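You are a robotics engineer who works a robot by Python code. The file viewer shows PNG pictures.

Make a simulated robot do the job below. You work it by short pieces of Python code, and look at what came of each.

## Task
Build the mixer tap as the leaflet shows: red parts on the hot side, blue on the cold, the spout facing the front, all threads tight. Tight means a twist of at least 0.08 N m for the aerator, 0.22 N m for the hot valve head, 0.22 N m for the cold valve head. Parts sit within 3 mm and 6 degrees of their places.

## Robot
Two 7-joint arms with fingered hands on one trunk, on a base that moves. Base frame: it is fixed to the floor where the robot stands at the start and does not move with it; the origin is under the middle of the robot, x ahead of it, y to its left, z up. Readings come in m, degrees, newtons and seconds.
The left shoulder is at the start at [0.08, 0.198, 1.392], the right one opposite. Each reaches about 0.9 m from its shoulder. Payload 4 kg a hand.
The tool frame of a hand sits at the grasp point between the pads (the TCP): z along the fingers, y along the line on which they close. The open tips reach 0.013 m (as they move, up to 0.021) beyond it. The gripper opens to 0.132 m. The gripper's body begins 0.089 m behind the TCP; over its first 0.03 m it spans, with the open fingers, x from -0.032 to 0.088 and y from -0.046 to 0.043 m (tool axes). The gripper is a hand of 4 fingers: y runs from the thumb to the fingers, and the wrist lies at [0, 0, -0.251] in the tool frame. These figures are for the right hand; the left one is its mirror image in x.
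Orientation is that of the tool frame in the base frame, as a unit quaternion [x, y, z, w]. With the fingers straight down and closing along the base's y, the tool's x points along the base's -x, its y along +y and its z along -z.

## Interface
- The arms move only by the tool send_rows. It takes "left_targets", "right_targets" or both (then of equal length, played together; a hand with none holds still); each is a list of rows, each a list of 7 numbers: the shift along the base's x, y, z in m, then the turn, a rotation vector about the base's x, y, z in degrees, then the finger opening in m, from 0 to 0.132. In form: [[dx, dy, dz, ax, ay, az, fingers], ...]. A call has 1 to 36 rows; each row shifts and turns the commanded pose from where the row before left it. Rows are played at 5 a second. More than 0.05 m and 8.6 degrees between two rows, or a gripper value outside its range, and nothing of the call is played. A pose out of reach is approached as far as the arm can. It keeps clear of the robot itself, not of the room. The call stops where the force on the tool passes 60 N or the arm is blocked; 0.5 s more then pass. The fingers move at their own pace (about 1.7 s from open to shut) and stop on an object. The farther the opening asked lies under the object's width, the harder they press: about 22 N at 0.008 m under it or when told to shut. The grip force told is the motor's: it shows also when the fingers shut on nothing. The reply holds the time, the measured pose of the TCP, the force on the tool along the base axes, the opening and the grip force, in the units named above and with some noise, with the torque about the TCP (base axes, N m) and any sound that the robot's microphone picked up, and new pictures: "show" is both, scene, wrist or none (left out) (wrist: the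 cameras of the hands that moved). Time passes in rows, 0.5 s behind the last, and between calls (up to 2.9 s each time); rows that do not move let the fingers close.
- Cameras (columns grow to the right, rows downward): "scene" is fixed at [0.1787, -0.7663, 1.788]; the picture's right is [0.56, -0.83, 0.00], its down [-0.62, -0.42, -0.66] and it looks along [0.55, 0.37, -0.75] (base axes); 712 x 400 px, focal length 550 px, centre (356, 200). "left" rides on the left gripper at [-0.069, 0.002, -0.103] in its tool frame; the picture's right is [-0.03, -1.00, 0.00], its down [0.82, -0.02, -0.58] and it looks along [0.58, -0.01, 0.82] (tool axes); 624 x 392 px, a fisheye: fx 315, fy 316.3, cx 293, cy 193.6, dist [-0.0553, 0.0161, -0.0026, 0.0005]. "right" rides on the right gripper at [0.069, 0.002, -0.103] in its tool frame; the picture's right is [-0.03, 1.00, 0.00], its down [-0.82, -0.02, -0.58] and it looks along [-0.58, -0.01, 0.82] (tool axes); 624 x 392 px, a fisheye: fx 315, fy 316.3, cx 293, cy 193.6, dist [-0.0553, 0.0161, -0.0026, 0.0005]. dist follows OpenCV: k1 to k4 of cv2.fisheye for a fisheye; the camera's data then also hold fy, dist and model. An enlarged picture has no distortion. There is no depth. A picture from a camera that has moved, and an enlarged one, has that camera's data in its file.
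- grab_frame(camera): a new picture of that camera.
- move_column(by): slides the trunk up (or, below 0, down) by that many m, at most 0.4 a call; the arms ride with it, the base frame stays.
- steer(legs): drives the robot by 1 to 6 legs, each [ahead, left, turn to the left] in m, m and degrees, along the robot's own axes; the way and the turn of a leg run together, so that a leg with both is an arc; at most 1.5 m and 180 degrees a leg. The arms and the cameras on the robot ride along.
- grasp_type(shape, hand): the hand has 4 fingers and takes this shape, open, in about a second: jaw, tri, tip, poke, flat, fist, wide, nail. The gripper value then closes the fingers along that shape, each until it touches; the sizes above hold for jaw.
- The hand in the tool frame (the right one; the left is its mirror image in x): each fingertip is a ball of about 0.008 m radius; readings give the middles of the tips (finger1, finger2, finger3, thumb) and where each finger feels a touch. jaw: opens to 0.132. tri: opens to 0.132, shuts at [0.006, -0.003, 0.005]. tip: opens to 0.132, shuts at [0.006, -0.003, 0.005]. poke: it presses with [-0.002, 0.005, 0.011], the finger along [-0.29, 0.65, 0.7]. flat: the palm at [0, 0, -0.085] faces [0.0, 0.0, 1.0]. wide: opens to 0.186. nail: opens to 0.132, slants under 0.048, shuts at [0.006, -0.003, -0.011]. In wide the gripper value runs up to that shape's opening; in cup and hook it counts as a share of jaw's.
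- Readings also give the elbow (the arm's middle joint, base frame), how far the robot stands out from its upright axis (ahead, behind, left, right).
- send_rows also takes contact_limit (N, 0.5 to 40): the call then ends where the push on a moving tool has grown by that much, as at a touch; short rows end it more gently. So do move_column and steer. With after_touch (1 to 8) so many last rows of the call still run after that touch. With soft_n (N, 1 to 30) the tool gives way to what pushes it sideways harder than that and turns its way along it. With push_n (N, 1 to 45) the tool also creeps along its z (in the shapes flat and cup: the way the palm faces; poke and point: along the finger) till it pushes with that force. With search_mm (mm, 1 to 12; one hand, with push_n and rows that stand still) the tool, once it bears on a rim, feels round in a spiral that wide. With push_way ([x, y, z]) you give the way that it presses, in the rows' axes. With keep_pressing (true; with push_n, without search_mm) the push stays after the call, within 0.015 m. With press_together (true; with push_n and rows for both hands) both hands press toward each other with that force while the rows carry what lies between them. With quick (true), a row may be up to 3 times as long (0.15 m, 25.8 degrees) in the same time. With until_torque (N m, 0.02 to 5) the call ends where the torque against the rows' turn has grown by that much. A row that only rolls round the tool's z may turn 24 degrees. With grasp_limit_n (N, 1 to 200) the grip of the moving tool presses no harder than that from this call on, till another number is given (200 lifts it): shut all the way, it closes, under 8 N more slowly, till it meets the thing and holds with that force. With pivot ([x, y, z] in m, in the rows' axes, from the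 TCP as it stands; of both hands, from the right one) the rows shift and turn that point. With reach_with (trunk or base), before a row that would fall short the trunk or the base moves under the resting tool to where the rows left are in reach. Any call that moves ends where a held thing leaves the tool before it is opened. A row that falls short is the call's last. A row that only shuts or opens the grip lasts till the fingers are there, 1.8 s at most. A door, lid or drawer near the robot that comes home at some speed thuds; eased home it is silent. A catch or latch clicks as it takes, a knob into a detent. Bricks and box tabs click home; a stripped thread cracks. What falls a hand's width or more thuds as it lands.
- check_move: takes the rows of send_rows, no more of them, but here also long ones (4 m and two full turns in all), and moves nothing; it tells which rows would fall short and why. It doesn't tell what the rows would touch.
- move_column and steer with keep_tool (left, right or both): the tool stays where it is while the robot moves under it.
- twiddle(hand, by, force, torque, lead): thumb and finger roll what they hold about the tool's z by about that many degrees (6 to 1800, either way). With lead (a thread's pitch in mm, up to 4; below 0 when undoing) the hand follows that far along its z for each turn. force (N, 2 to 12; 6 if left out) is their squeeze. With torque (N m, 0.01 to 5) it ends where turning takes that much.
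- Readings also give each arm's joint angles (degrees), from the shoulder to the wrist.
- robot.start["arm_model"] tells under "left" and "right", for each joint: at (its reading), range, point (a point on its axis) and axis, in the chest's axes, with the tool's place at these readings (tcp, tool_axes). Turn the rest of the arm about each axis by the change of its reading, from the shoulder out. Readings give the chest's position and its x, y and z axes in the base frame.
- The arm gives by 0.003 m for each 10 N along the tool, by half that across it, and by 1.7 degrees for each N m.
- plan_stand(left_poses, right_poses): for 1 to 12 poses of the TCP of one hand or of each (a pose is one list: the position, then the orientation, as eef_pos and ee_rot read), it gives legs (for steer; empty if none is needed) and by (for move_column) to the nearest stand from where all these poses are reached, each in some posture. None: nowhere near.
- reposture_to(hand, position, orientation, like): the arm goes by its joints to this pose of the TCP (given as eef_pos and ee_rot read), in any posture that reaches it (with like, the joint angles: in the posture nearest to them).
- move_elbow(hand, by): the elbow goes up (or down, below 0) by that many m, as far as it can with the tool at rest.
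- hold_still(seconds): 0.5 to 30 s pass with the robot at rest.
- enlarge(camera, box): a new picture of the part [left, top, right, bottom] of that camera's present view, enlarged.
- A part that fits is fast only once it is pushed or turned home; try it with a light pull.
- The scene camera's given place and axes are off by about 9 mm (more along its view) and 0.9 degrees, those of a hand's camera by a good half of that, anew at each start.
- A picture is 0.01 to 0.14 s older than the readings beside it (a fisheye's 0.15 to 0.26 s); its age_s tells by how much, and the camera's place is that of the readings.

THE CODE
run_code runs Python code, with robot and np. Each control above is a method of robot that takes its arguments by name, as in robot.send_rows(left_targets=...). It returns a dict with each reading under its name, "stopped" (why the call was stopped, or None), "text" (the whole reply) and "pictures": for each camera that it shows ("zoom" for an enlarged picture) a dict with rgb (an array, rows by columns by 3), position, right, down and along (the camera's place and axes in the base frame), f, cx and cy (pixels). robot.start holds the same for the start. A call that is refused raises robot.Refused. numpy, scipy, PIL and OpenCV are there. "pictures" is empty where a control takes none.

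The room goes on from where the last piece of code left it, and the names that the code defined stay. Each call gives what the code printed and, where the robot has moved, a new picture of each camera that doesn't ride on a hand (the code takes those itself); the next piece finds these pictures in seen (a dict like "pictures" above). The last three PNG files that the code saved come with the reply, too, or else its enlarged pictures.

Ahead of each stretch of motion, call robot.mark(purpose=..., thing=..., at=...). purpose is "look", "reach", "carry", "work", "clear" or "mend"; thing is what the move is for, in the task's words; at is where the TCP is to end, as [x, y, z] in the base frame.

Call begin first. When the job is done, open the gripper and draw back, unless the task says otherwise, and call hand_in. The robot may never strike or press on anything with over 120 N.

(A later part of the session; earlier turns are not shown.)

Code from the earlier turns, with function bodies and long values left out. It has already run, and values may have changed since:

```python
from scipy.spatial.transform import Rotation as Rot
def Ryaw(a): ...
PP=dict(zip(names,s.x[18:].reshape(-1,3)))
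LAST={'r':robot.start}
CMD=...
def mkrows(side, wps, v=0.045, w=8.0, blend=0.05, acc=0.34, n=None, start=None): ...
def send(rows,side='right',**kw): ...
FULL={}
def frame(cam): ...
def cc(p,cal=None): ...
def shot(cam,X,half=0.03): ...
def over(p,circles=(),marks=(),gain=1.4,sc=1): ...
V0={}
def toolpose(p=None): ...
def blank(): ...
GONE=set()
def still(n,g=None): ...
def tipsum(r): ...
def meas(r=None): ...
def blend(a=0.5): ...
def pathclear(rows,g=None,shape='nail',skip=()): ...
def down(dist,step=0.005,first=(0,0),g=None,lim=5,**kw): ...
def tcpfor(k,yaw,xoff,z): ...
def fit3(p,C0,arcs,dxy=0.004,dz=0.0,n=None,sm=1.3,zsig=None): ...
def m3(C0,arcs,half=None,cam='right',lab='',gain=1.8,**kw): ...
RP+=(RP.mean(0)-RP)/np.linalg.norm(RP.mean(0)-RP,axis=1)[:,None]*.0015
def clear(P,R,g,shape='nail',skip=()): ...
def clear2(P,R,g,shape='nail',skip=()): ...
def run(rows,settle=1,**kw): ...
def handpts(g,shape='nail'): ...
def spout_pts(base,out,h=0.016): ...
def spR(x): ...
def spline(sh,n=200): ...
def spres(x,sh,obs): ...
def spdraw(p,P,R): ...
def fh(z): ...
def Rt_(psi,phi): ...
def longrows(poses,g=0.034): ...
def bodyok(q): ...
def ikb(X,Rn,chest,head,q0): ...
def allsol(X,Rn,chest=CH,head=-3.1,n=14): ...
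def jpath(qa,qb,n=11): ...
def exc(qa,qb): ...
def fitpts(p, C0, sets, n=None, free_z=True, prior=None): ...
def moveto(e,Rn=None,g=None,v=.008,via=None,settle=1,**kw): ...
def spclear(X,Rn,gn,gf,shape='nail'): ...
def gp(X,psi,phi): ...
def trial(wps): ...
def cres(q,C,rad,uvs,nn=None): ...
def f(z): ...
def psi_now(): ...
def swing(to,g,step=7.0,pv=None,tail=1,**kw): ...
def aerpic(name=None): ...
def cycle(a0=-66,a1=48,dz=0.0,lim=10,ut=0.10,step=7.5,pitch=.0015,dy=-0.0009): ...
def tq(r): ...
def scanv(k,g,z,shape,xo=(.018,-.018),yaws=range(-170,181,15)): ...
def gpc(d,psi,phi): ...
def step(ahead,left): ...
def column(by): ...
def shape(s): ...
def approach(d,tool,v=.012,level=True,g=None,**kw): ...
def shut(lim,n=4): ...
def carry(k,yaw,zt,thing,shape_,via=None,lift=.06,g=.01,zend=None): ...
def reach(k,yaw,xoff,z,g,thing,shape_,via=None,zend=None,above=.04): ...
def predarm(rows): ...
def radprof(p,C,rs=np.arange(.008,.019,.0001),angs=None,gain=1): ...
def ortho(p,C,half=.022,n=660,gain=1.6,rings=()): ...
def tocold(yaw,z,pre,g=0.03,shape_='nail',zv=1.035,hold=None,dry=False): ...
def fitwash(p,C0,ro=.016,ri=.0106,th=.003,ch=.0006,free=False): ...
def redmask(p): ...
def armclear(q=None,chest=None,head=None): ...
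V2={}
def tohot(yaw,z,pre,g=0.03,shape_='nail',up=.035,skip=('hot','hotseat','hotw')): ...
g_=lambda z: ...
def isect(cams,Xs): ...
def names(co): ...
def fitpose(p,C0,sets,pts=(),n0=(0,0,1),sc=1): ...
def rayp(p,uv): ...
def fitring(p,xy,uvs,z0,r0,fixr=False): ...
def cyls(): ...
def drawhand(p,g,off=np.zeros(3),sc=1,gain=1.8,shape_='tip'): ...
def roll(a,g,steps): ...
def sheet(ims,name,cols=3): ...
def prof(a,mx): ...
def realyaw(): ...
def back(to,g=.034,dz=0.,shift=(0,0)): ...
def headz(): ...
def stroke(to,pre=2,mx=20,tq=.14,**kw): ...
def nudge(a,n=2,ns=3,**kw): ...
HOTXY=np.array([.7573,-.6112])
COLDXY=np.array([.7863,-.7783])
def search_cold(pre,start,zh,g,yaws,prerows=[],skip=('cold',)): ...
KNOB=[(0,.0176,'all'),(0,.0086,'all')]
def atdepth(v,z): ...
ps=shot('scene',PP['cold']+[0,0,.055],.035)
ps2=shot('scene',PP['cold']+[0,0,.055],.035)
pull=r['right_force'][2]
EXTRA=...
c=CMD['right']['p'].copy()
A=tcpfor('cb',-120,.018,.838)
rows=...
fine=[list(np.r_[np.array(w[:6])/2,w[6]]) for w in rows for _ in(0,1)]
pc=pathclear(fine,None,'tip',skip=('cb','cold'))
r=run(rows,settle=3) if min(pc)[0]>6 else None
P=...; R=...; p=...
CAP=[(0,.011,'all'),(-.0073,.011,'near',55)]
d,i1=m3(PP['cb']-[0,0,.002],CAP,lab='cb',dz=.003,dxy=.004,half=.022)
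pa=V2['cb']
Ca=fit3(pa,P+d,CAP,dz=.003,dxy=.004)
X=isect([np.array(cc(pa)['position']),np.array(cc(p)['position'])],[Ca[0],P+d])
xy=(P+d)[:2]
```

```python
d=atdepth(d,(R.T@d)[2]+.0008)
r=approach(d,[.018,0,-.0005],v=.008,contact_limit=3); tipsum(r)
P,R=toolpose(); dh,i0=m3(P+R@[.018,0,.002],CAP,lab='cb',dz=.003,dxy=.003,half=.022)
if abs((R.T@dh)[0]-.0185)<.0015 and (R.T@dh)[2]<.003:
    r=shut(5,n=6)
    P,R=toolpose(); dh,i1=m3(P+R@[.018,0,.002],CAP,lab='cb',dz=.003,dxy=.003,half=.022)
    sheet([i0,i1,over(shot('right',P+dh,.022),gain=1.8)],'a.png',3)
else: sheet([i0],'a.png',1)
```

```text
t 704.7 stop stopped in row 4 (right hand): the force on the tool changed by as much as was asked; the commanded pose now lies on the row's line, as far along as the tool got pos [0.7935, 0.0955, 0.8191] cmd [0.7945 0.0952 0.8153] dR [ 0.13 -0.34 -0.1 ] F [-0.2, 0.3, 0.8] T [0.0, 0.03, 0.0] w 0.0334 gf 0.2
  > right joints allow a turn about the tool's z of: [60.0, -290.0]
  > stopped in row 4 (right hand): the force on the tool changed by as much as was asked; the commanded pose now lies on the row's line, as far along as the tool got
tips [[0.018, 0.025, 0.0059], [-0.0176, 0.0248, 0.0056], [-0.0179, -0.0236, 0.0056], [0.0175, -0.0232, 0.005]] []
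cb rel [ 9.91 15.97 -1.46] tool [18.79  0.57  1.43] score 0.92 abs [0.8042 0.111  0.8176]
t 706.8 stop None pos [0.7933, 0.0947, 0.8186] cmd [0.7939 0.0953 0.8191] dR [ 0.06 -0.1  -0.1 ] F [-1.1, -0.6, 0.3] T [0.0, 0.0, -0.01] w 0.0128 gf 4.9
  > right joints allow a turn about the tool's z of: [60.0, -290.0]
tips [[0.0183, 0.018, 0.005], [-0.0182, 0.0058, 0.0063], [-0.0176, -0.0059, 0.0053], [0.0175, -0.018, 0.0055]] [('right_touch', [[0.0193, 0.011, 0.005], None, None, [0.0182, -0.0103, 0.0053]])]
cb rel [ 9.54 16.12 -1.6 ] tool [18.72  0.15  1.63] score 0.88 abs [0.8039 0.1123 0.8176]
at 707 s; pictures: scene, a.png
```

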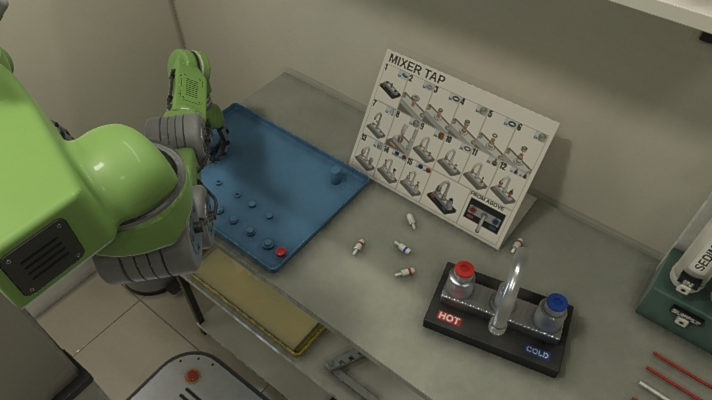

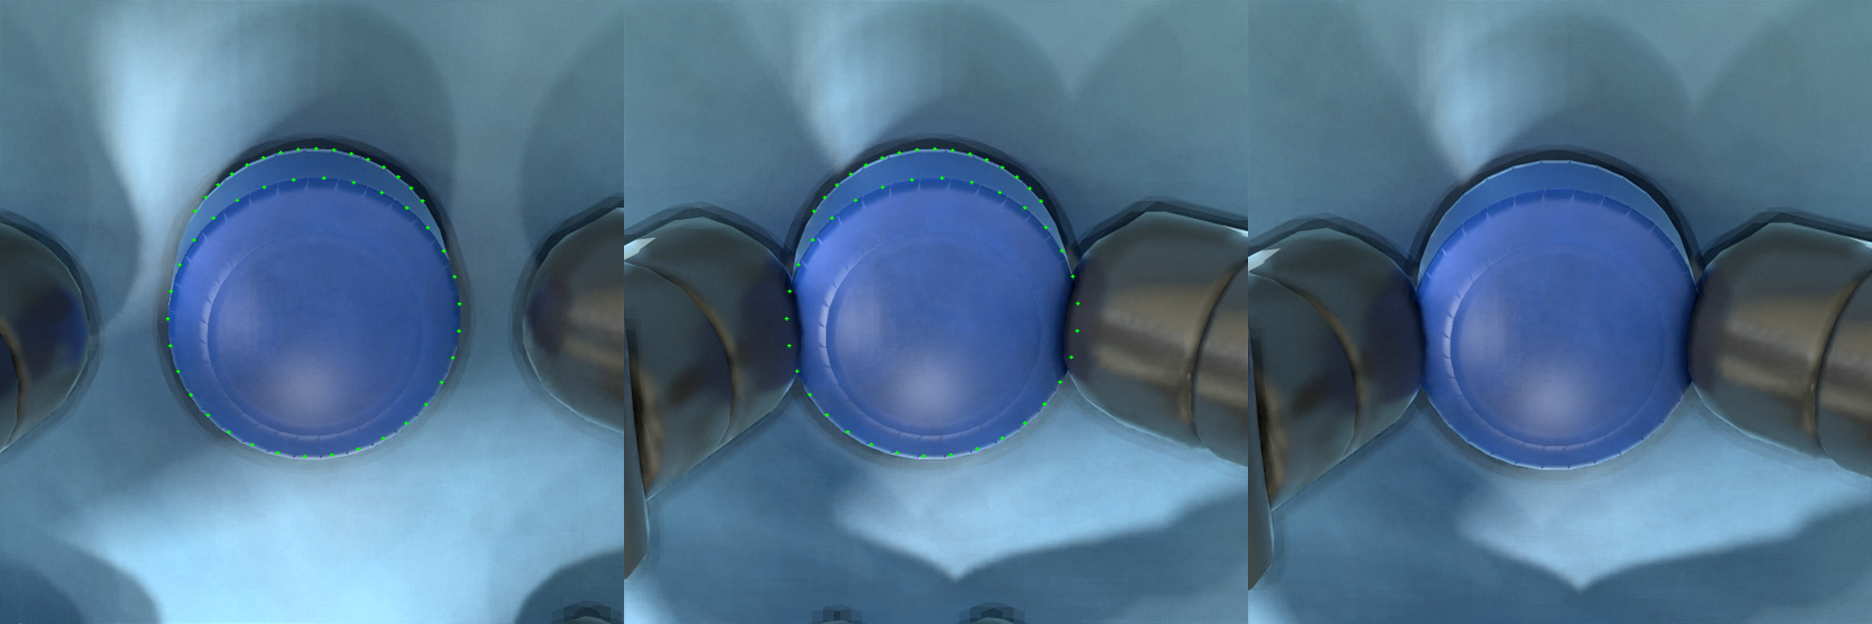

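```python
GONE.add('cb'); HELD=R.T@dh; c=CMD['right']['p'].copy(); Rs_=CMD['right']['R'].copy(); A=np.r_[COLDXY,.978]-Ryaw(-120)@HELD*[1,1,0]
robot.mark(purpose='carry',thing='blue cap',at=[float(A[0]),float(A[1]),.947])
rows=[[0,0,.004,0,0,0,0],[0,0,.009,0,0,0,0]]+mkrows('right',[(c+[0,0,.07],Rs_),((.83,-.2,.94),),((.85,-.45,1.0),Ryaw(-120)),((.865,-.70,1.03),),((.81,-.783,1.03),),(A+[.002,0,.025],),(A,)],start=dict(p=c+[0,0,.013],R=Rs_,g=0.),blend=.04)
fine=[list(np.r_[np.array(w[:6])/2,w[6]]) for w in rows for _ in(0,1)]
pc=pathclear(fine,.02,'tip',skip=('cold',)); print(len(rows),min(pc))
r=run(rows,settle=3) if min(pc)[0]>6 else None
KN=[(0,.0176,'near',70),(0,.0086,'near',80)]
if r:
    tipsum(r); P,R=toolpose(); dh,i0=m3(P+R@HELD,CAP,lab='cb',dz=.002,dxy=.002,half=.022)
    dk,i1=m3(np.r_[COLDXY,.938],KN,lab='knob',dz=.002,dxy=.004,half=.03)
    print((dk-dh)*1e3); sheet([i0,i1],'a.png',2)
```

```text
27 (24.5, 'spoutarch')
t 713.8 stop None pos [0.7779, -0.7942, 0.9784] cmd [ 0.7768 -0.7944  0.978 ] dR [ 0.   0.  -0.1] F [0.5, -0.5, -0.4] T [0.02, 0.01, 0.0] w 0.013 gf 4.9
  > right joints allow a turn about the tool's z of: [150.0, -210.0]
tips [[0.0179, 0.0175, 0.0045], [-0.0176, 0.0059, 0.0039], [-0.0176, -0.0059, 0.0053], [0.0181, -0.0176, 0.0039]] [('right_touch', [[0.0189, 0.0111, 0.0042], None, None, [0.018, -0.0108, 0.0041]])]
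cb rel [ 9.7 16.7 -0.6] tool [19.31  0.02  0.55] score 0.92 abs [ 0.788  -0.7774  0.9777]
knob rel [  9.47  17.23 -39.89] tool [19.76 -0.46 39.83] score 0.72 abs [ 0.7878 -0.7769  0.9384]
[ -0.2352   0.5359 -39.2832]
at 714 s; pictures: scene, a.png
```

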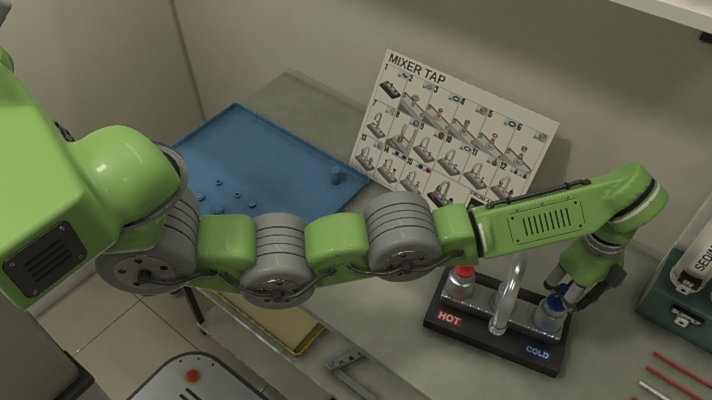

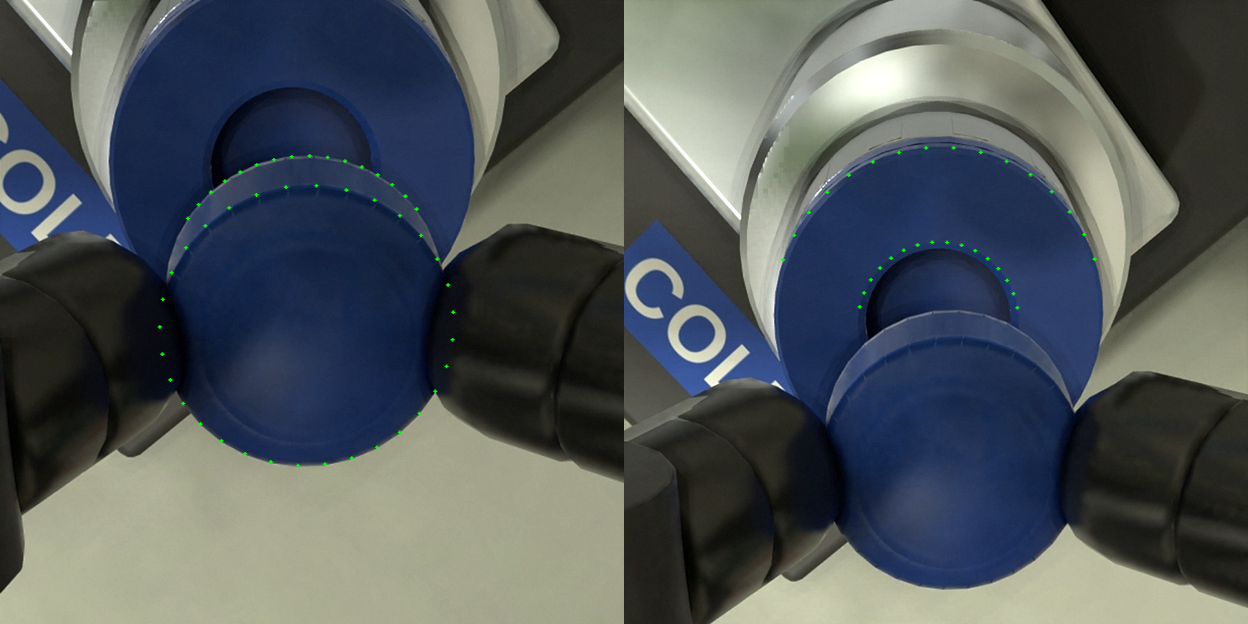

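```python
HELD=R.T@dh; e=dk-dh; zk=(R.T@dk)[2]-.026
r=moveto([e[0],e[1],-.026],v=.012,settle=3)
P,R=toolpose(); dh,i0=m3(P+R@HELD,CAP,lab='cb',dz=.002,dxy=.002,half=.022)
dk,i1=m3(P+R@[HELD[0],HELD[1],zk],[(0,.0176,'near',65)],lab='knob',dz=.001,dxy=.002,half=.026)
ne=atdepth(dk+R@[.0176,0,0],zk)-R@[.0176,0,0]; print('knob',R.T@ne*1e3,(ne-dh)*1e3)
frame('scene'); ps=shot('scene',PP['cold']+[0,0,.07],.03)
sheet([i1,over(shot('right',P+dk,.026),circles=[(P+R@[HELD[0],HELD[1],zk],.0176),(P+R@[HELD[0],HELD[1],zk+.0245],.0238)],gain=2.2),over(ps,gain=1.8)[:,44:668]],'a.png',3)
```

```text
t 715.2 stop None pos [0.7768, -0.795, 0.9501] cmd [ 0.7772 -0.7938  0.9522] dR [ 0.    0.   -0.16] F [0.9, -0.6, -0.4] T [0.02, -0.01, 0.02] w 0.013 gf 4.6
  > right joints allow a turn about the tool's z of: [150.0, -200.0]
cb rel [ 9.77 16.9   0.18] tool [19.52 -0.04 -0.18] score 0.85 abs [ 0.7861 -0.7768  0.9505]
knob rel [  9.54  16.49 -13.76] tool [19.04 -0.01 13.76] score 0.86 abs [ 0.7859 -0.7772  0.9365]
knob [19.0167 -0.0129 13.833 ] [ -0.2517  -0.4309 -14.0092]
at 715 s; pictures: scene, a.png
```

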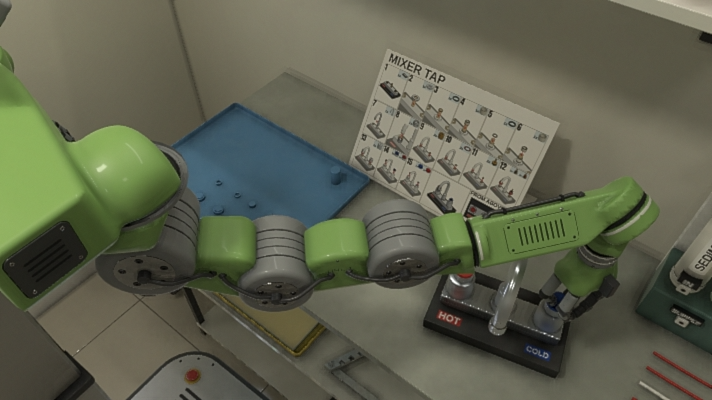

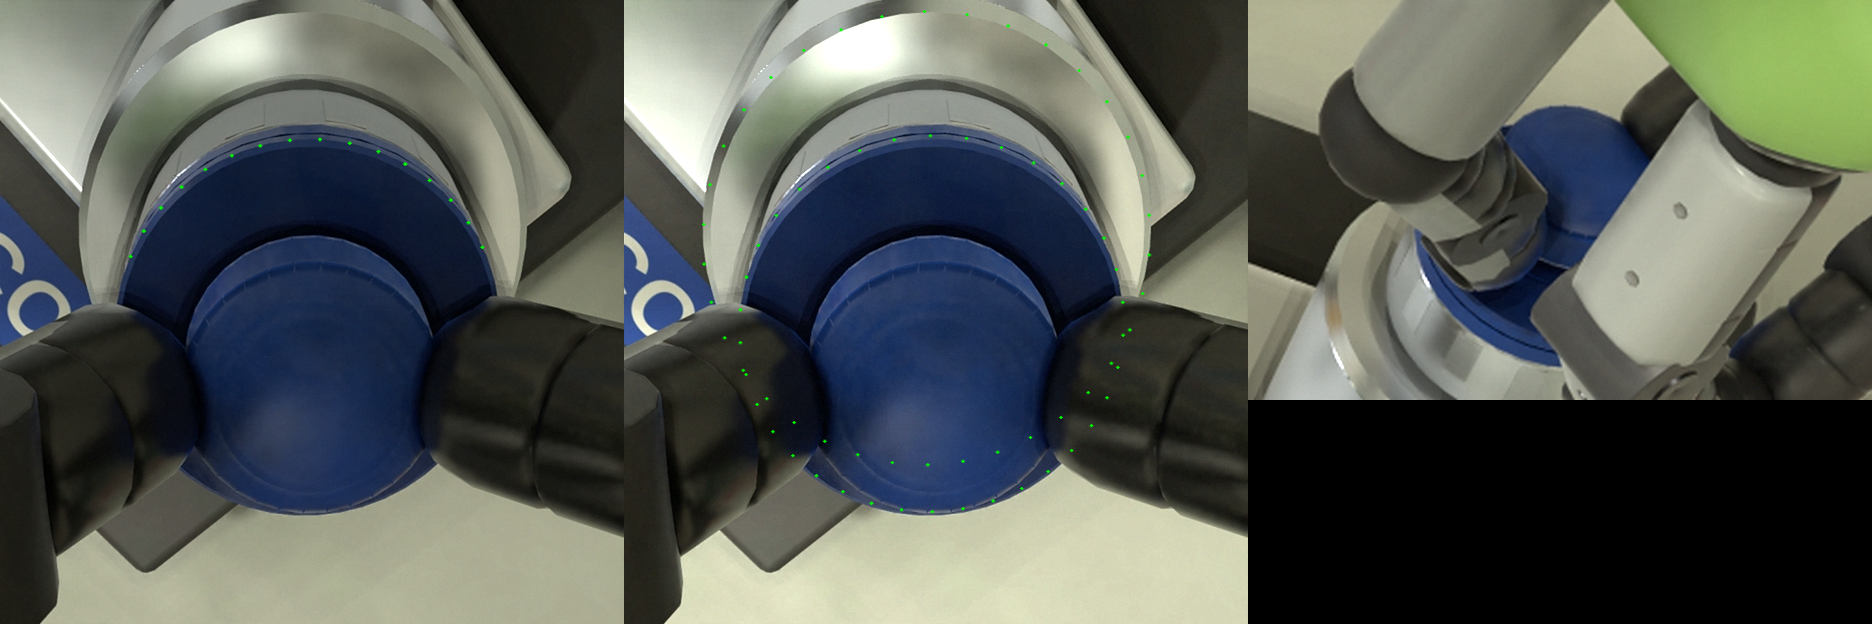

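```python
z0=meas()[2]
r=down(0.008,step=.002,first=(-.0001,-.0002),lim=3.5); tipsum(r); print('travel',z0-meas()[2])
P,R=toolpose(); dh,i0=m3(P+R@HELD,CAP,lab='cb',dz=.002,dxy=.002,half=.022); dk,_=m3(P+R@[HELD[0],HELD[1],.010],[(0,.0176,'near',65)],lab='knob',dz=.002,dxy=.002,half=.026)
r=send(still(4,.032)); frame('right'); tipsum(r)
P,R=toolpose(); dh,i1=m3(P+R@HELD-[0,0,.002],CAP,lab='cb',dz=.003,dxy=.002,half=.026); dk,i2=m3(P+dk,[(0,.0176,'near',75)],lab='knob',dz=.002,dxy=.002,half=.026); print((dh-dk)*1e3)
frame('scene'); ps=shot('scene',PP['cold']+[0,0,.07],.03)
sheet([i1,over(shot('right',P+dk,.026),gain=2.4),over(ps,gain=1.8)[:,44:668]],'a.png',3)
```

```text
t 717.0 stop stopped in row 5 (right hand): the force on the tool changed by as much as was asked; the commanded pose now lies on the row's line, as far along as the tool got pos [0.7772, -0.794, 0.9466] cmd [ 0.7771 -0.794   0.9442] dR [ 0.06 -0.1  -0.16] F [0.2, -2.3, 0.1] T [-0.03, -0.02, -0.06] w 0.0131 gf 4.6
  > right joints allow a turn about the tool's z of: [150.0, -200.0]
  > stopped in row 5 (right hand): the force on the tool changed by as much as was asked; the commanded pose now lies on the row's line, as far along as the tool got
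tips [[0.0179, 0.0175, 0.0045], [-0.0176, 0.0059, 0.0039], [-0.0176, -0.0059, 0.0053], [0.0181, -0.0176, 0.0039]] [('right_touch', [[0.0179, 0.0125, 0.0069], None, None, [0.0187, -0.0107, 0.0043]])]
travel 0.0035759710215633733
cb rel [ 9.37 16.39 -1.6 ] tool [18.88 -0.12  1.59] score 0.81 abs [ 0.786  -0.7774  0.945 ]
knob rel [ 9.76 16.71 -9.11] tool [19.36  0.07  9.1 ] score 0.89 abs [ 0.7864 -0.7771  0.9375]
t 718.7 stop None pos [0.7772, -0.7938, 0.9461] cmd [ 0.7771 -0.794   0.9466] dR [ 0.    0.   -0.16] F [0.1, 0.2, 0.8] T [0.04, 0.0, -0.03] w 0.0317 gf 0.0
  > right joints allow a turn about the tool's z of: [150.0, -200.0]
tips [[0.0178, 0.0242, 0.0051], [-0.0183, 0.0228, 0.0058], [-0.018, -0.0231, 0.0056], [0.0181, -0.0239, 0.0051]] []
cb rel [ 9.12 15.79 -1.94] tool [18.24 -0.03  1.92] score 0.85 abs [ 0.7858 -0.7779  0.9442]
knob rel [ 9.85 16.41 -8.57] tool [19.15  0.31  8.55] score 0.93 abs [ 0.7866 -0.7772  0.9376]
[-0.7326 -0.6167  6.6324]
at 719 s; pictures: scene, a.png
```

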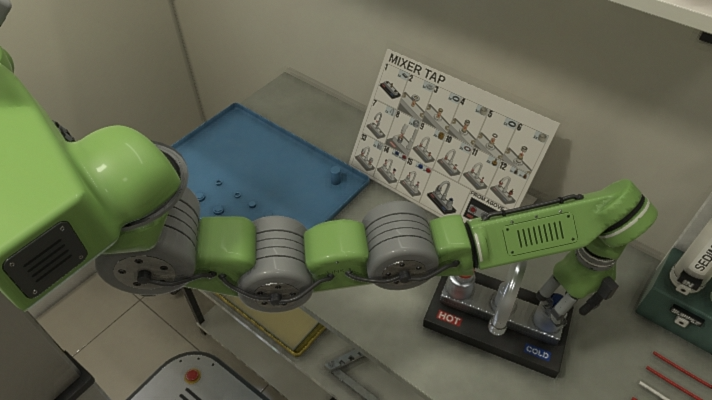

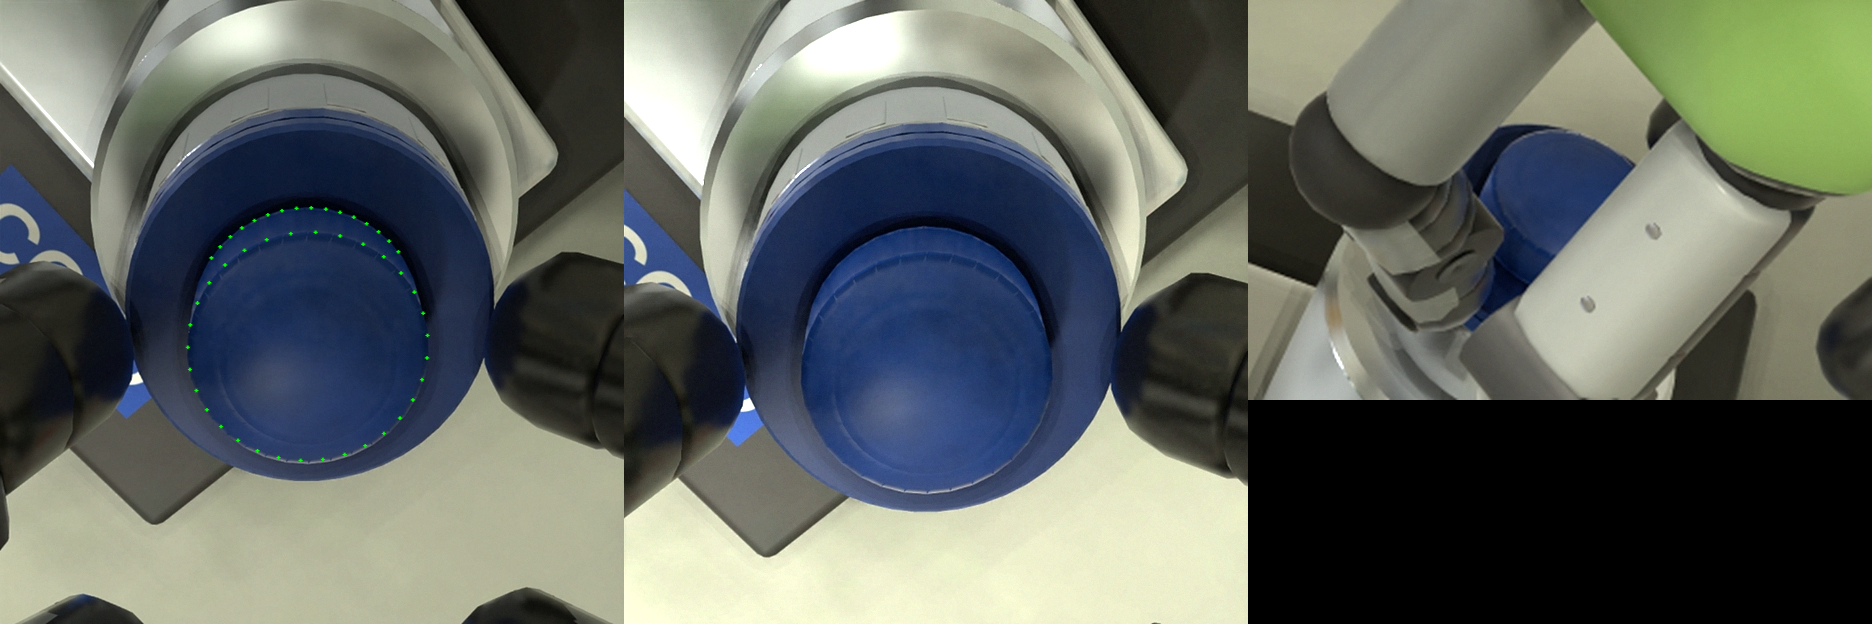

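```python
robot.mark(purpose='work',thing='blue cap',at=[float(x) for x in meas()+[0,0,.011]])
def presscap(lim=15):
    P,R=toolpose(); e=dk-R@np.array([.0195,0,0])
    r=send([[0,0,.008,0,0,0,.032],[float(e[0]),float(e[1]),.009,0,0,0,.026],[0,0,.001,0,0,0,.0]]+still(1,0.),grasp_limit_n=22); z0=r['right_eef_pos'][2]
    r=send([[0,0,-.002,0,0,0,0]]*9,contact_limit=lim); frame('right'); CMD['right']['p'][2]=meas()[2]; tipsum(r); print('travel',z0-meas()[2]); return r
r=presscap()
P,R=toolpose(); frame('scene'); ps=shot('scene',PP['cold']+[0,0,.07],.03)
sheet([over(shot('right',P+R@[.019,0,.015],.026),gain=2.4),over(ps,gain=1.8)[:,44:668]],'a.png',3)
```

```text
t 720.0 stop None pos [0.7766, -0.7961, 0.9635] cmd [ 0.7772 -0.7944  0.9646] dR [ 0.06 -0.1  -0.16] F [0.1, 0.2, 0.1] T [0.03, -0.01, 0.0] w 0.0048 gf 0.0
  > right joints allow a turn about the tool's z of: [150.0, -200.0]
t 722.6 stop stopped in row 9 (right hand): the force on the tool changed by as much as was asked; the commanded pose now lies on the row's line, as far along as the tool got pos [0.7772, -0.7961, 0.9569] cmd [ 0.7772 -0.7944  0.9466] dR [-0.07 -0.57  0.  ] F [1.9, -1.2, 1.9] T [0.01, -0.06, -0.02] w 0.0001 gf 22.0
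  > right joints allow a turn about the tool's z of: [150.0, -200.0]
  > heard: snap
  > stopped in row 9 (right hand): the force on the tool changed by as much as was asked; the commanded pose now lies on the row's line, as far along as the tool got
tips [[0.0183, 0.0058, 0.0048], [-0.0178, 0.0039, 0.0053], [-0.0186, -0.0046, 0.0046], [0.0181, -0.0035, 0.0036]] []
travel 0.0067306213525206715
at 723 s; pictures: scene, a.png
```

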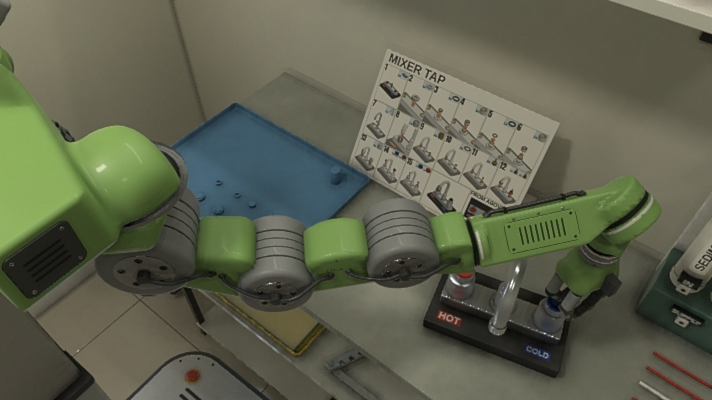

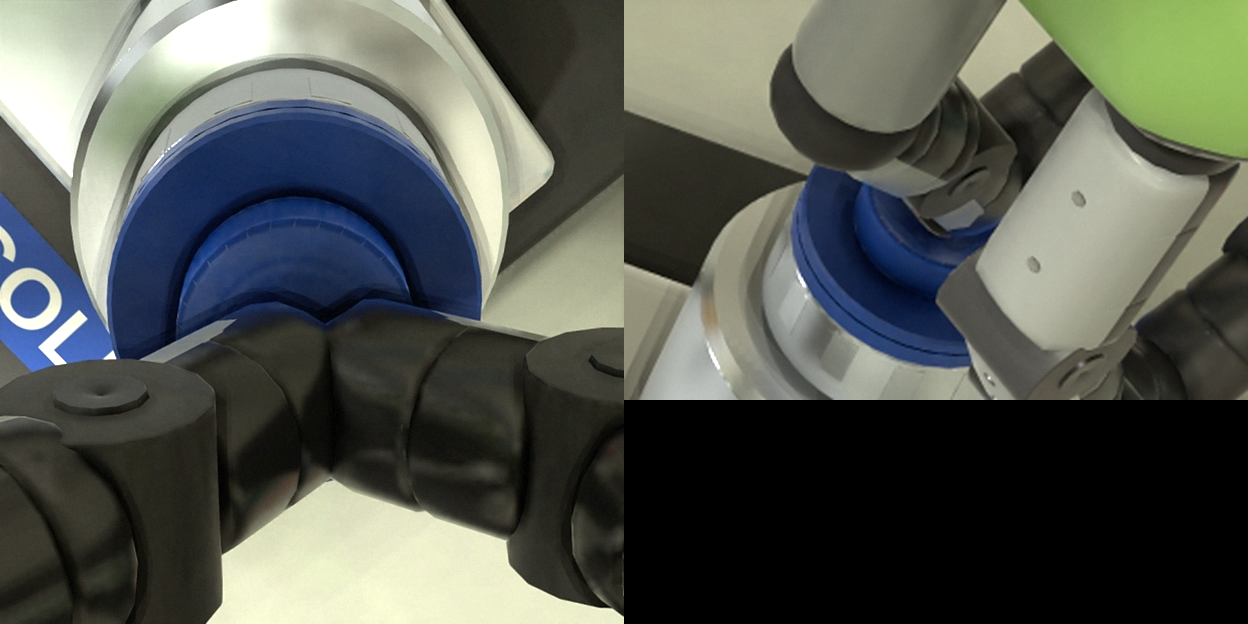

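```python
EXTRA=EXTRA+[('coldcap',np.r_[COLDXY,.945],.011)]
for xo in(.018,-.018):
    print(xo,[(a,)+clear(tcpfor('cr',a,xo,.818),Ryaw(a),.030,'tip',('cr',)) for a in range(-200,161,10)])
print(RP[np.linalg.norm(RP[:,:2]-PP['cr'][:2],axis=1)<.06][::3].round(3))
print(LAST['r']['chest position'],LAST['r']['robot x, y, heading'])
sheet([over(V0['right','cr'],circles=[(PP['cr']-[0,0,.0025],.011),(PP['p5'],.0125)],marks=RP[np.linalg.norm(RP[:,:2]-PP['cr'][:2],axis=1)<.09],gain=1.5,sc=1.4)],'a.png',1)
```

```text
0.018 [(-200, -8.4, 'rim'), (-190, -8.3, 'rim'), (-180, -8.4, 'rim'), (-170, -8.7, 'rim'), (-160, -8.1, 'rim'), (-150, -6.6, 'rim'), (-140, -6.4, 'rim'), (-130, -4.3, 'rim'), (-120, -2.8, 'rim'), (-110, -8.1, 'rim'), (-100, -2.6, 'rim'), (-90, -0.7, 'rim'), (-80, -5.9, 'rim'), (-70, -6.8, 'rim'), (-60, 0.0, 'rim'), (-50, -3.1, 'rim'), (-40, -6.0, 'rim'), (-30, -7.6, 'rim'), (-20, -8.4, 'rim'), (-10, -8.3, 'rim'), (0, -8.4, 'rim'), (10, -8.7, 'rim'), (20, -8.1, 'rim'), (30, -6.6, 'rim'), (40, -8.0, 'p5'), (50, -8.0, 'p5'), (60, -8.0, 'p5'), (70, -5.9, 'p5'), (80, 1.2, 'p5'), (90, -2.0, 'p5'), (100, -8.0, 'p5'), (110, -8.0, 'p5'), (120, -8.0, 'p5'), (130, -8.0, 'p5'), (140, -6.7, 'rim'), (150, -7.6, 'rim'), (160, -8.4, 'rim')]
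-0.018 [(-200, -8.4, 'rim'), (-190, -8.3, 'rim'), (-180, -8.4, 'rim'), (-170, -8.7, 'rim'), (-160, -8.1, 'rim'), (-150, -6.6, 'rim'), (-140, -8.0, 'p5'), (-130, -8.0, 'p5'), (-120, -8.0, 'p5'), (-110, -5.9, 'p5'), (-100, 1.2, 'p5'), (-90, -2.0, 'p5'), (-80, -8.0, 'p5'), (-70, -8.0, 'p5'), (-60, -8.0, 'p5'), (-50, -8.0, 'p5'), (-40, -6.7, 'rim'), (-30, -7.6, 'rim'), (-20, -8.4, 'rim'), (-10, -8.3, 'rim'), (0, -8.4, 'rim'), (10, -8.7, 'rim'), (20, -8.1, 'rim'), (30, -6.6, 'rim'), (40, -6.4, 'rim'), (50, -4.3, 'rim'), (60, -2.8, 'rim'), (70, -8.1, 'rim'), (80, -2.6, 'rim'), (90, -0.7, 'rim'), (100, -5.9, 'rim'), (110, -6.8, 'rim'), (120, 0.0, 'rim'), (130, -3.1, 'rim'), (140, -6.0, 'rim'), (150, -7.6, 'rim'), (160, -8.4, 'rim')]
[[ 0.708 -0.269  0.822]
 [ 0.702 -0.268  0.822]
 [ 0.695 -0.268  0.822]
 [ 0.689 -0.268  0.822]
 [ 0.683 -0.267  0.822]
 [ 0.677 -0.267  0.822]
 [ 0.671 -0.267  0.822]
 [ 0.665 -0.266  0.822]
 [ 0.658 -0.266  0.822]
 [ 0.652 -0.266  0.822]
 [ 0.646 -0.265  0.822]
 [ 0.64  -0.265  0.822]
 [ 0.634 -0.265  0.822]
 [ 0.628 -0.264  0.822]
 [ 0.621 -0.264  0.822]
 [ 0.608 -0.243  0.822]
 [ 0.609 -0.235  0.822]
 [ 0.609 -0.226  0.822]
 [ 0.61  -0.218  0.822]
 [ 0.61  -0.209  0.822]
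 [ 0.611 -0.2    0.822]]
[0.3009, -0.1225, 1.241] [0.3001, -0.123, -2.6]
at 723 s; pictures: a.png
```

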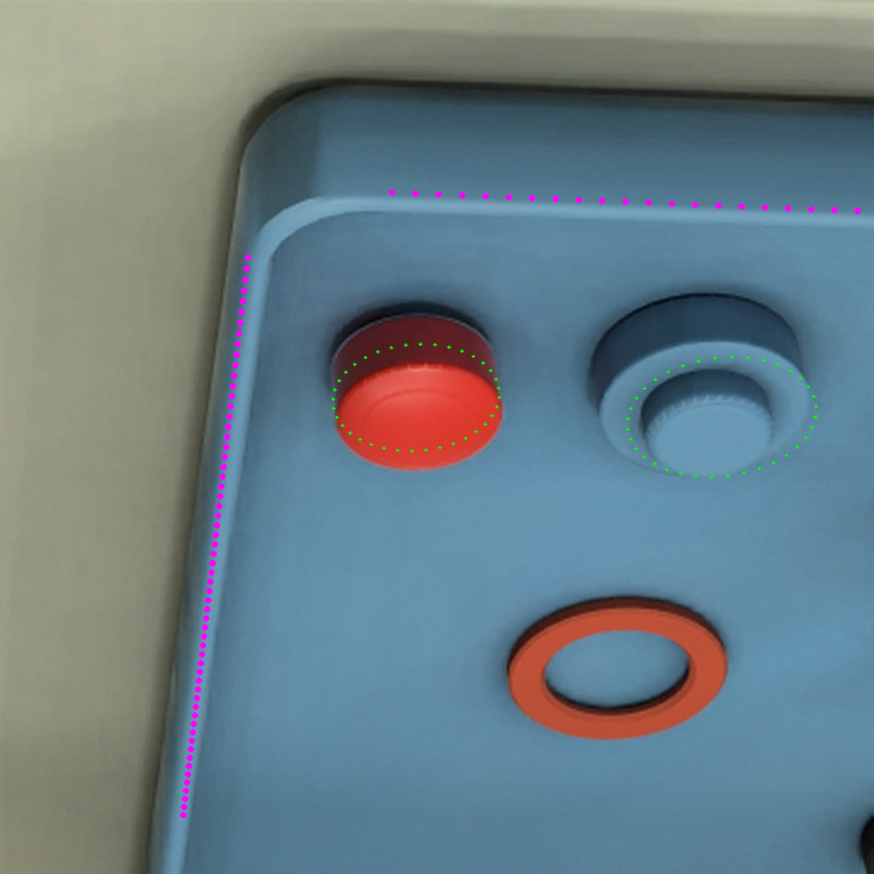

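```python
def Rlean(yaw,th): return Ryaw(yaw)@Rot.from_euler('y',th,degrees=True).as_matrix()
# p5 from two stored views
pr,psn=V0['right','cr'],V0['scene','cr']
c1,d1=rayp(pr,(708/1.4,435/1.4)); c2,d2=rayp(psn,(277,146)); X5=isect([c1,c2],[c1+d1,c2+d2]); print('p5 top',X5)
c1,d1=rayp(pr,(419/1.4,414/1.4)); c2,d2=rayp(psn,(357,203)); Xc=isect([c1,c2],[c1+d1,c2+d2]); print('cap',Xc)
def hand2(gn,gf):
    a=handpts(gn,'tip'); b=handpts(gf,'tip'); a[:80][a[:80,0]<0]=b[:80][b[:80,0]<0]; return a
RW=np.concatenate([RP-[0,0,z] for z in(.002,.006,.010,.014)])
def clr2(P,R,gn,gf,P5=None,parts=False):
    h=hand2(gn,gf); W=P+h[:,:3]@R.T; P5=X5 if P5 is None else P5; o={}
    o['rim']=(np.linalg.norm(W[:,None]-RW[None],axis=2)-h[:,3:4]-.002).min()
    for k,C,r_ in(('p5top',P5,.009),('p5base',P5-[0,0,.005],.015),('p4',PP['p4']+[0,0,.002],.0125)):
        o[k]=(np.hypot(np.maximum(np.linalg.norm(W[:,:2]-C[:2],axis=1)-r_,0),np.maximum(W[:,2]-C[2],0))-h[:,3]).min()
    return {k:round(v*1e3,1) for k,v in o.items()} if parts else min((round(v*1e3,1),k) for k,v in o.items())
PIN=np.array([.0185,0,.005]); G=np.r_[PP['cr'][:2],.8128]
for th in(15,20,25,30):
    for sgn in(1,-1):
        R_=Rlean(87,sgn*th)
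        if (R_@[-.036,0,0])[2]>0: break
    res=[]
    for ya in list(range(55,121,5))+list(range(-125,-59,5)):
        R_=Rlean(ya,sgn*th); P_=G-R_@PIN
        res.append((min(clr2(P_,R_,gn,gf) for gn,gf in((.03,.03),(.02,.015),(.02,0.))),ya))
    print(sgn*th,sorted(res)[::-1][:5])
blank()
```

```text
p5 top [ 0.6582 -0.2023  0.8193]
cap [ 0.6555 -0.2402  0.8176]
-15 [((np.float64(-0.7), 'rim'), -95), ((np.float64(-1.2), 'rim'), -90), ((np.float64(-2.9), 'rim'), -100), ((np.float64(-3.4), 'rim'), -85), ((np.float64(-5.1), 'rim'), -105)]
-20 [((np.float64(-0.4), 'rim'), -95), ((np.float64(-0.8), 'rim'), -90), ((np.float64(-2.0), 'p5top'), 115), ((np.float64(-2.0), 'p5top'), 110), ((np.float64(-2.0), 'p5top'), 105)]
-25 [((np.float64(0.9), 'p5top'), 105), ((np.float64(0.9), 'p5top'), 100), ((np.float64(0.9), 'p5top'), 95), ((np.float64(0.9), 'p5top'), 90), ((np.float64(0.9), 'p5top'), 85)]
-30 [((np.float64(3.7), 'p5top'), 90), ((np.float64(3.7), 'p5top'), 85), ((np.float64(3.6), 'rim'), 80), ((np.float64(3.1), 'rim'), 95), ((np.float64(2.3), 'rim'), -95)]
at 723 s; pictures: z.png
```

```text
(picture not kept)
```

```python
for th in(-33,-36,-40):
    for ya in(-99,-94,-90):
        R_=Rlean(ya,th); P_=G-R_@PIN; print(th,ya,clr2(P_,R_,.03,.03,parts=True),clr2(P_,R_,.02,0,parts=True)['rim'])
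RL=Rlean(-94,-37); print(RL.round(2))
c=CMD['right']['p'].copy(); A=G-RL@PIN+[0,.004,.024]
rows=mkrows('right',[(c+[.002,0,.03],Ryaw(-120),.0),((.812,-.783,1.03),None,.02),((.865,-.70,1.03),Ryaw(-120),.03),((.84,-.45,.99),Ryaw(-110)),(A+[.02,-.005,.04],RL),(A,)],blend=.04)
fine=[list(np.r_[np.array(w[:6])/2,w[6]]) for w in rows for _ in(0,1)]
pc=pathclear(fine,None,'tip',skip=('cr','cold','coldcap')); print(len(rows),min(pc))
print(robot.check_move(right_targets=rows+[[0,-.004,-.025,0,0,0,.03]])['text'][:500])
Ah=np.r_[HOTXY,.9405]-RL@PIN; print(Ah,[clear(Ah+[0,0,z],RL,.03,'tip',('hot','hotk')) for z in(0,.02,.04)])
blank()
```

```text
-33 -99 {'rim': np.float64(3.0), 'p5top': np.float64(22.1), 'p5base': np.float64(18.4), 'p4': np.float64(41.4)} 3.4
-33 -94 {'rim': np.float64(3.6), 'p5top': np.float64(24.6), 'p5base': np.float64(20.4), 'p4': np.float64(41.4)} 3.6
-33 -90 {'rim': np.float64(3.2), 'p5top': np.float64(23.2), 'p5base': np.float64(19.3), 'p4': np.float64(41.4)} 3.5
-36 -99 {'rim': np.float64(4.4), 'p5top': np.float64(21.3), 'p5base': np.float64(17.9), 'p4': np.float64(35.9)} 4.6
-36 -94 {'rim': np.float64(4.7), 'p5top': np.float64(23.8), 'p5base': np.float64(20.1), 'p4': np.float64(35.8)} 4.8
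-36 -90 {'rim': np.float64(4.5), 'p5top': np.float64(22.4), 'p5base': np.float64(18.9), 'p4': np.float64(36.0)} 4.7
-40 -99 {'rim': np.float64(5.6), 'p5top': np.float64(20.2), 'p5base': np.float64(16.9), 'p4': np.float64(28.5)} 6.3
-40 -94 {'rim': np.float64(4.5), 'p5top': np.float64(22.8), 'p5base': np.float64(19.2), 'p4': np.float64(28.4)} 6.4
-40 -90 {'rim': np.float64(3.8), 'p5top': np.float64(21.4), 'p5base': np.float64(18.0), 'p4': np.float64(28.7)} 6.4
[[ 0.06  1.   -0.04]
 [ 0.8  -0.07 -0.6 ]
 [-0.6   0.   -0.8 ]]
19 (16.1, 'coldk')
right hand would fall short: row 13, 14, 15, 16 (row 13: joint 3, 6 at its end (1 is at the shoulder); short by 0.012 m and 2.0 degrees; another posture of the arm reaches the last pose; with reach_with the robot looks for a place from which the rows are in reach)
right fingertips at the last pose, as now bent (base frame): [[0.661, -0.242, 0.81], [0.657, -0.27, 0.832], [0.648, -0.27, 0.832], [0.652, -0.241, 0.811]]
[ 0.7565 -0.6229  0.9556] [(22.8, 'hotsh'), (32.4, 'spoutarch'), (32.4, 'spoutarch')]
at 723 s; pictures: scene, z.png
```

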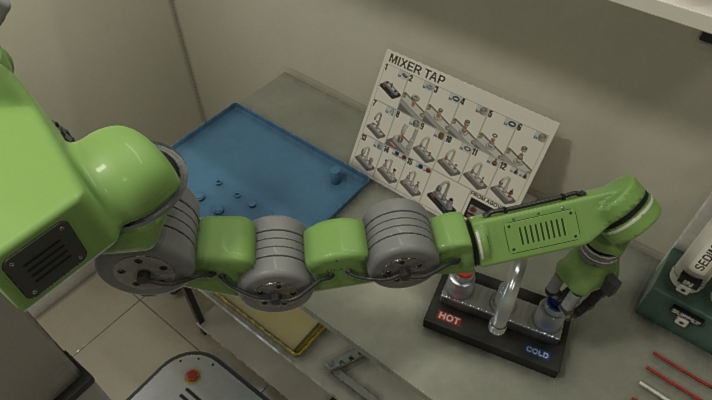

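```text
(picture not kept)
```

```python
RL=Rlean(-95,-37); A=G-RL@PIN+[0,.004,.024]; Ah=np.r_[HOTXY,.9405]-RL@PIN
rows=mkrows('right',[(c+[.002,0,.03],Ryaw(-120),.0),((.812,-.783,1.03),None,.02),((.865,-.70,1.03),Ryaw(-120),.03),((.85,-.46,.97),Ryaw(-112)),((.78,-.27,.885),Rlean(-98,-27)),(A+[.01,0,.015],RL),(A,)],blend=.045)
fine=[list(np.r_[np.array(w[:6])/2,w[6]]) for w in rows for _ in(0,1)]
pc=pathclear(fine,None,'tip',skip=('cr','cold','coldcap')); print(len(rows),min(pc),min(pc[-14:]))
B=G-RL@PIN
back_=mkrows('right',[(B+[0,0,.045],RL),((.78,-.33,.89),),((.80,-.54,.975),),(Ah+[0,.005,.035],),(Ah,)],start=dict(p=B,R=RL,g=0.),blend=.05)
print(len(back_)); t=robot.check_move(right_targets=(rows+[[0,-.004,-.024,0,0,0,.03]]+back_)[:36])['text']; print(t[:500])
blank()
```

```text
20 (16.0, 'coldk') (20.0, 'rim')
14
right hand would fall short: row 18, 19 (row 18: joint 3, 6 at its end (1 is at the shoulder); short by 0.011 m and 1.0 degrees; another posture of the arm reaches the last pose; with reach_with the robot looks for a place from which the rows are in reach)
right fingertips at the last pose, as now bent (base frame): [[0.762, -0.613, 0.938], [0.757, -0.642, 0.96], [0.749, -0.641, 0.96], [0.753, -0.612, 0.939]]
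at 723 s; pictures: scene, z.png
```

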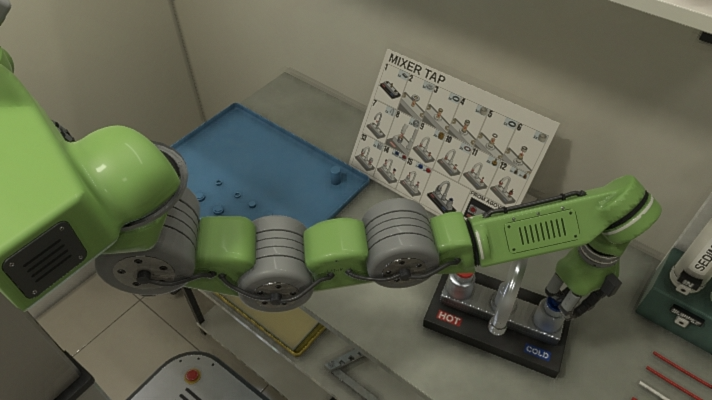

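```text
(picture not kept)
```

```python
print(CMD)
print(np.round(A,4),np.round(B,4),np.round(Ah,4))
print(len(rows)); print(np.round(np.array(rows),4))
```

```text
{'right': {'p': array([ 0.7772, -0.7944,  0.9568]), 'R': array([[ 0.5  ,  0.866,  0.   ],
       [ 0.866, -0.5  ,  0.   ],
       [ 0.   ,  0.   , -1.   ]]), 'g': 0}, 'left': {'p': array([0.2 , 0.5 , 0.95]), 'R': array([[-0.2419, -0.9703,  0.    ],
       [-0.9703,  0.2419,  0.    ],
       [ 0.    ,  0.    , -1.    ]]), 'g': 0.132}}
[ 0.6549 -0.2479  0.8519] [ 0.6549 -0.2519  0.8279] [ 0.7563 -0.6229  0.9556]
20
[[ 0.0014  0.0002  0.0144  0.      0.      0.      0.    ]
 [ 0.0098  0.0031  0.0269  0.      0.      0.      0.0053]
 [ 0.0262  0.0155  0.0284  0.      0.      0.      0.0205]
 [ 0.0241  0.0345  0.0036  0.      0.      0.      0.025 ]
 [ 0.0183  0.0382 -0.0022  0.      0.      0.      0.0295]
 [ 0.0055  0.0414 -0.0075  0.      0.      1.2776  0.03  ]
 [-0.0025  0.0413 -0.0103  0.      0.      1.3761  0.03  ]
 [-0.0026  0.0412 -0.0103  0.      0.      1.375   0.03  ]
 [-0.0026  0.0412 -0.0103  0.      0.      1.375   0.03  ]
 [-0.0027  0.0412 -0.0104  0.      0.      1.3754  0.03  ]
 [-0.0061  0.0402 -0.0124 -0.6166  0.1723  1.5459  0.03  ]
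 [-0.0114  0.038  -0.0153 -5.1078  1.3686  2.6843  0.03  ]
 [-0.0136  0.0369 -0.0165 -5.0713  1.3588  2.6651  0.03  ]
 [-0.0136  0.0369 -0.0165 -5.0713  1.3588  2.6651  0.03  ]
 [-0.0136  0.0369 -0.0165 -5.0718  1.359   2.6654  0.03  ]
 [-0.0232  0.0317 -0.0151 -5.4526  1.4252  2.8079  0.03  ]
 [-0.0382  0.0152 -0.0093 -3.8491  0.4385  1.1591  0.03  ]
 [-0.0413  0.0079 -0.0065 -3.5691  0.4066  1.0748  0.03  ]
 [-0.027   0.0046 -0.0081 -2.2697  0.2586  0.6835  0.03  ]
 [-0.0093  0.0004 -0.011   0.      0.      0.      0.03  ]]
at 723 s; pictures: none, as the robot has not moved
```

```python
c=CMD['right']['p'].copy()
robot.mark(purpose='clear',thing='blue cap',at=[float(x) for x in c+[0,0,.045]])
r=column(0.045)
print(CMD['right']['p'], meas(), armclear())
wp=[((.812,-.783,1.03),None,.02),((.865,-.70,1.03),Ryaw(-120),.03),((.85,-.46,.97),Ryaw(-112),None),((.78,-.27,.885),Rlean(-99,-27),None),(A+[.01,0,.015],RL,None),(A,RL,.03)]
rows=mkrows('right',wp,v=.042,blend=.04)
print(len(rows)); print(robot.check_move(right_targets=rows)['text'])
print(pathclear(rows,shape='tip'))
```

```text
chest [0.3024, -0.1243, 1.2845] None
[ 0.7775 -0.7951  1.0001] [ 0.7777 -0.7957  0.9984] 109
20
every row is in reach
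right fingertips at the last pose, as now bent (base frame): [[0.66, -0.238, 0.837], [0.656, -0.266, 0.858], [0.647, -0.266, 0.858], [0.651, -0.236, 0.837]]
[(33.2, 'spoutarch'), (27.4, 'spoutarch'), (28.7, 'spoutarch'), (28.4, 'spoutarch'), (36.7, 'spoutarch'), (55.6, 'spoutarch'), (77.3, 'hotk'), (78.8, 'hotk'), (94.5, 'hotk'), (119.6, 'hotk'), (145.7, 'hotsh'), (170.7, 'hotsh'), (154.3, 'speg'), (123.1, 'speg'), (94.9, 'speg'), (87.0, 'speg'), (53.0, 'cr'), (30.9, 'cr'), (22.4, 'cr'), (14.7, 'cr')]
at 724 s; pictures: scene
```

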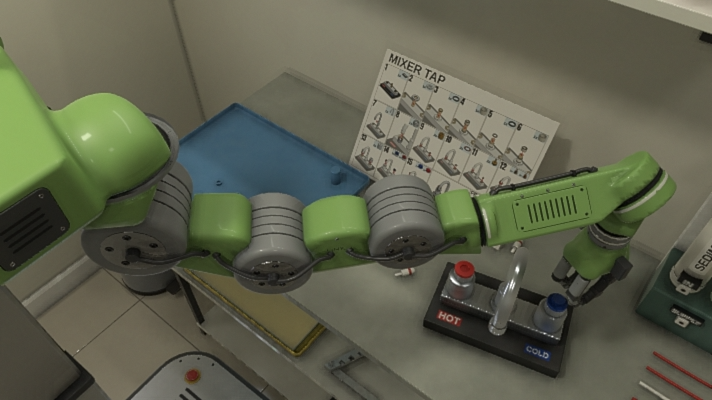

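```python
print(EXTRA, GONE)
S=seen['scene']
try:
    print(predarm(rows))
except Exception as e: print('err',e)
```

```text
[('stack', array([ 0.7712, -0.6952,  0.871 ]), 0.022), ('fpeg', array([ 0.7271, -0.0967,  0.815 ]), 0.009), ('fped', array([ 0.7271, -0.0967,  0.8095]), 0.015), ('speg', array([ 0.9015, -0.2131,  0.85  ]), 0.013), ('jp2', array([0.7351, 0.0179, 0.812 ]), 0.009), ('jp1', array([ 0.7293, -0.0455,  0.812 ]), 0.009), ('hotsh', array([ 0.7573, -0.6112,  0.91  ]), 0.0247), ('coldsh', array([ 0.7863, -0.7783,  0.91  ]), 0.0247), ('hotk', array([ 0.7573, -0.6112,  0.934 ]), 0.018), ('coldk', array([ 0.7863, -0.7783,  0.935 ]), 0.018), ('coldcap', array([ 0.7863, -0.7783,  0.945 ]), 0.011)] {'sl1', 'spout', 'seat2', 'aer', 'kr', 'w2', 'kb', 'sh1', 'j2', 'hb', 'sl2', 'cb', 'w1', 'hr', 'sh2', 'j1', 'flange', 'o2', 'o1', 'seat1'}
([116, 132, 143, 151, 159, 167, 180, 197, 217, 240, 271, 309, 347, 382, 413, 440, 454, 464, 470, 469], array([ -41.,  -33.,   92.,   31.,   33., -151.,   98.]))
at 724 s; pictures: none, as the robot has not moved
```

```python
robot.mark(purpose='reach',thing='red cap',at=[float(x) for x in B])
r=run(rows)
P,R=toolpose(); print(P.round(4), np.degrees(Rot.from_matrix(R@RL.T).as_rotvec()).round(2)); tipsum(r)
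from PIL import Image
C0=np.array([0.6555,-0.2402,0.8128+.0035])
p=shot('right',C0,0.04)
Image.fromarray(over(p,circles=[(C0,.011),(C0-[0,0,.0073],.011)],gain=1.8)).save('a.png')
Image.fromarray(FULL['right']['rgb']).save('b.png')
```

```text
t 728.9 stop None pos [0.6533, -0.2482, 0.8541] cmd [ 0.6549 -0.2479  0.8519] dR [ 0.26 -0.04 -0.46] F [-0.5, 0.2, -0.2] T [-0.02, -0.01, 0.0] w 0.03 gf 0.0
  > right joints allow a turn about the tool's z of: [70.0, -280.0]
[ 0.6536 -0.2481  0.8542] [ 0.15 -0.09 -0.33]
tips [[0.0184, 0.0225, 0.005], [-0.0175, 0.023, 0.0053], [-0.0184, -0.0233, 0.0048], [0.0179, -0.0228, 0.0051]] []
at 729 s; pictures: scene, a.png, b.png
```

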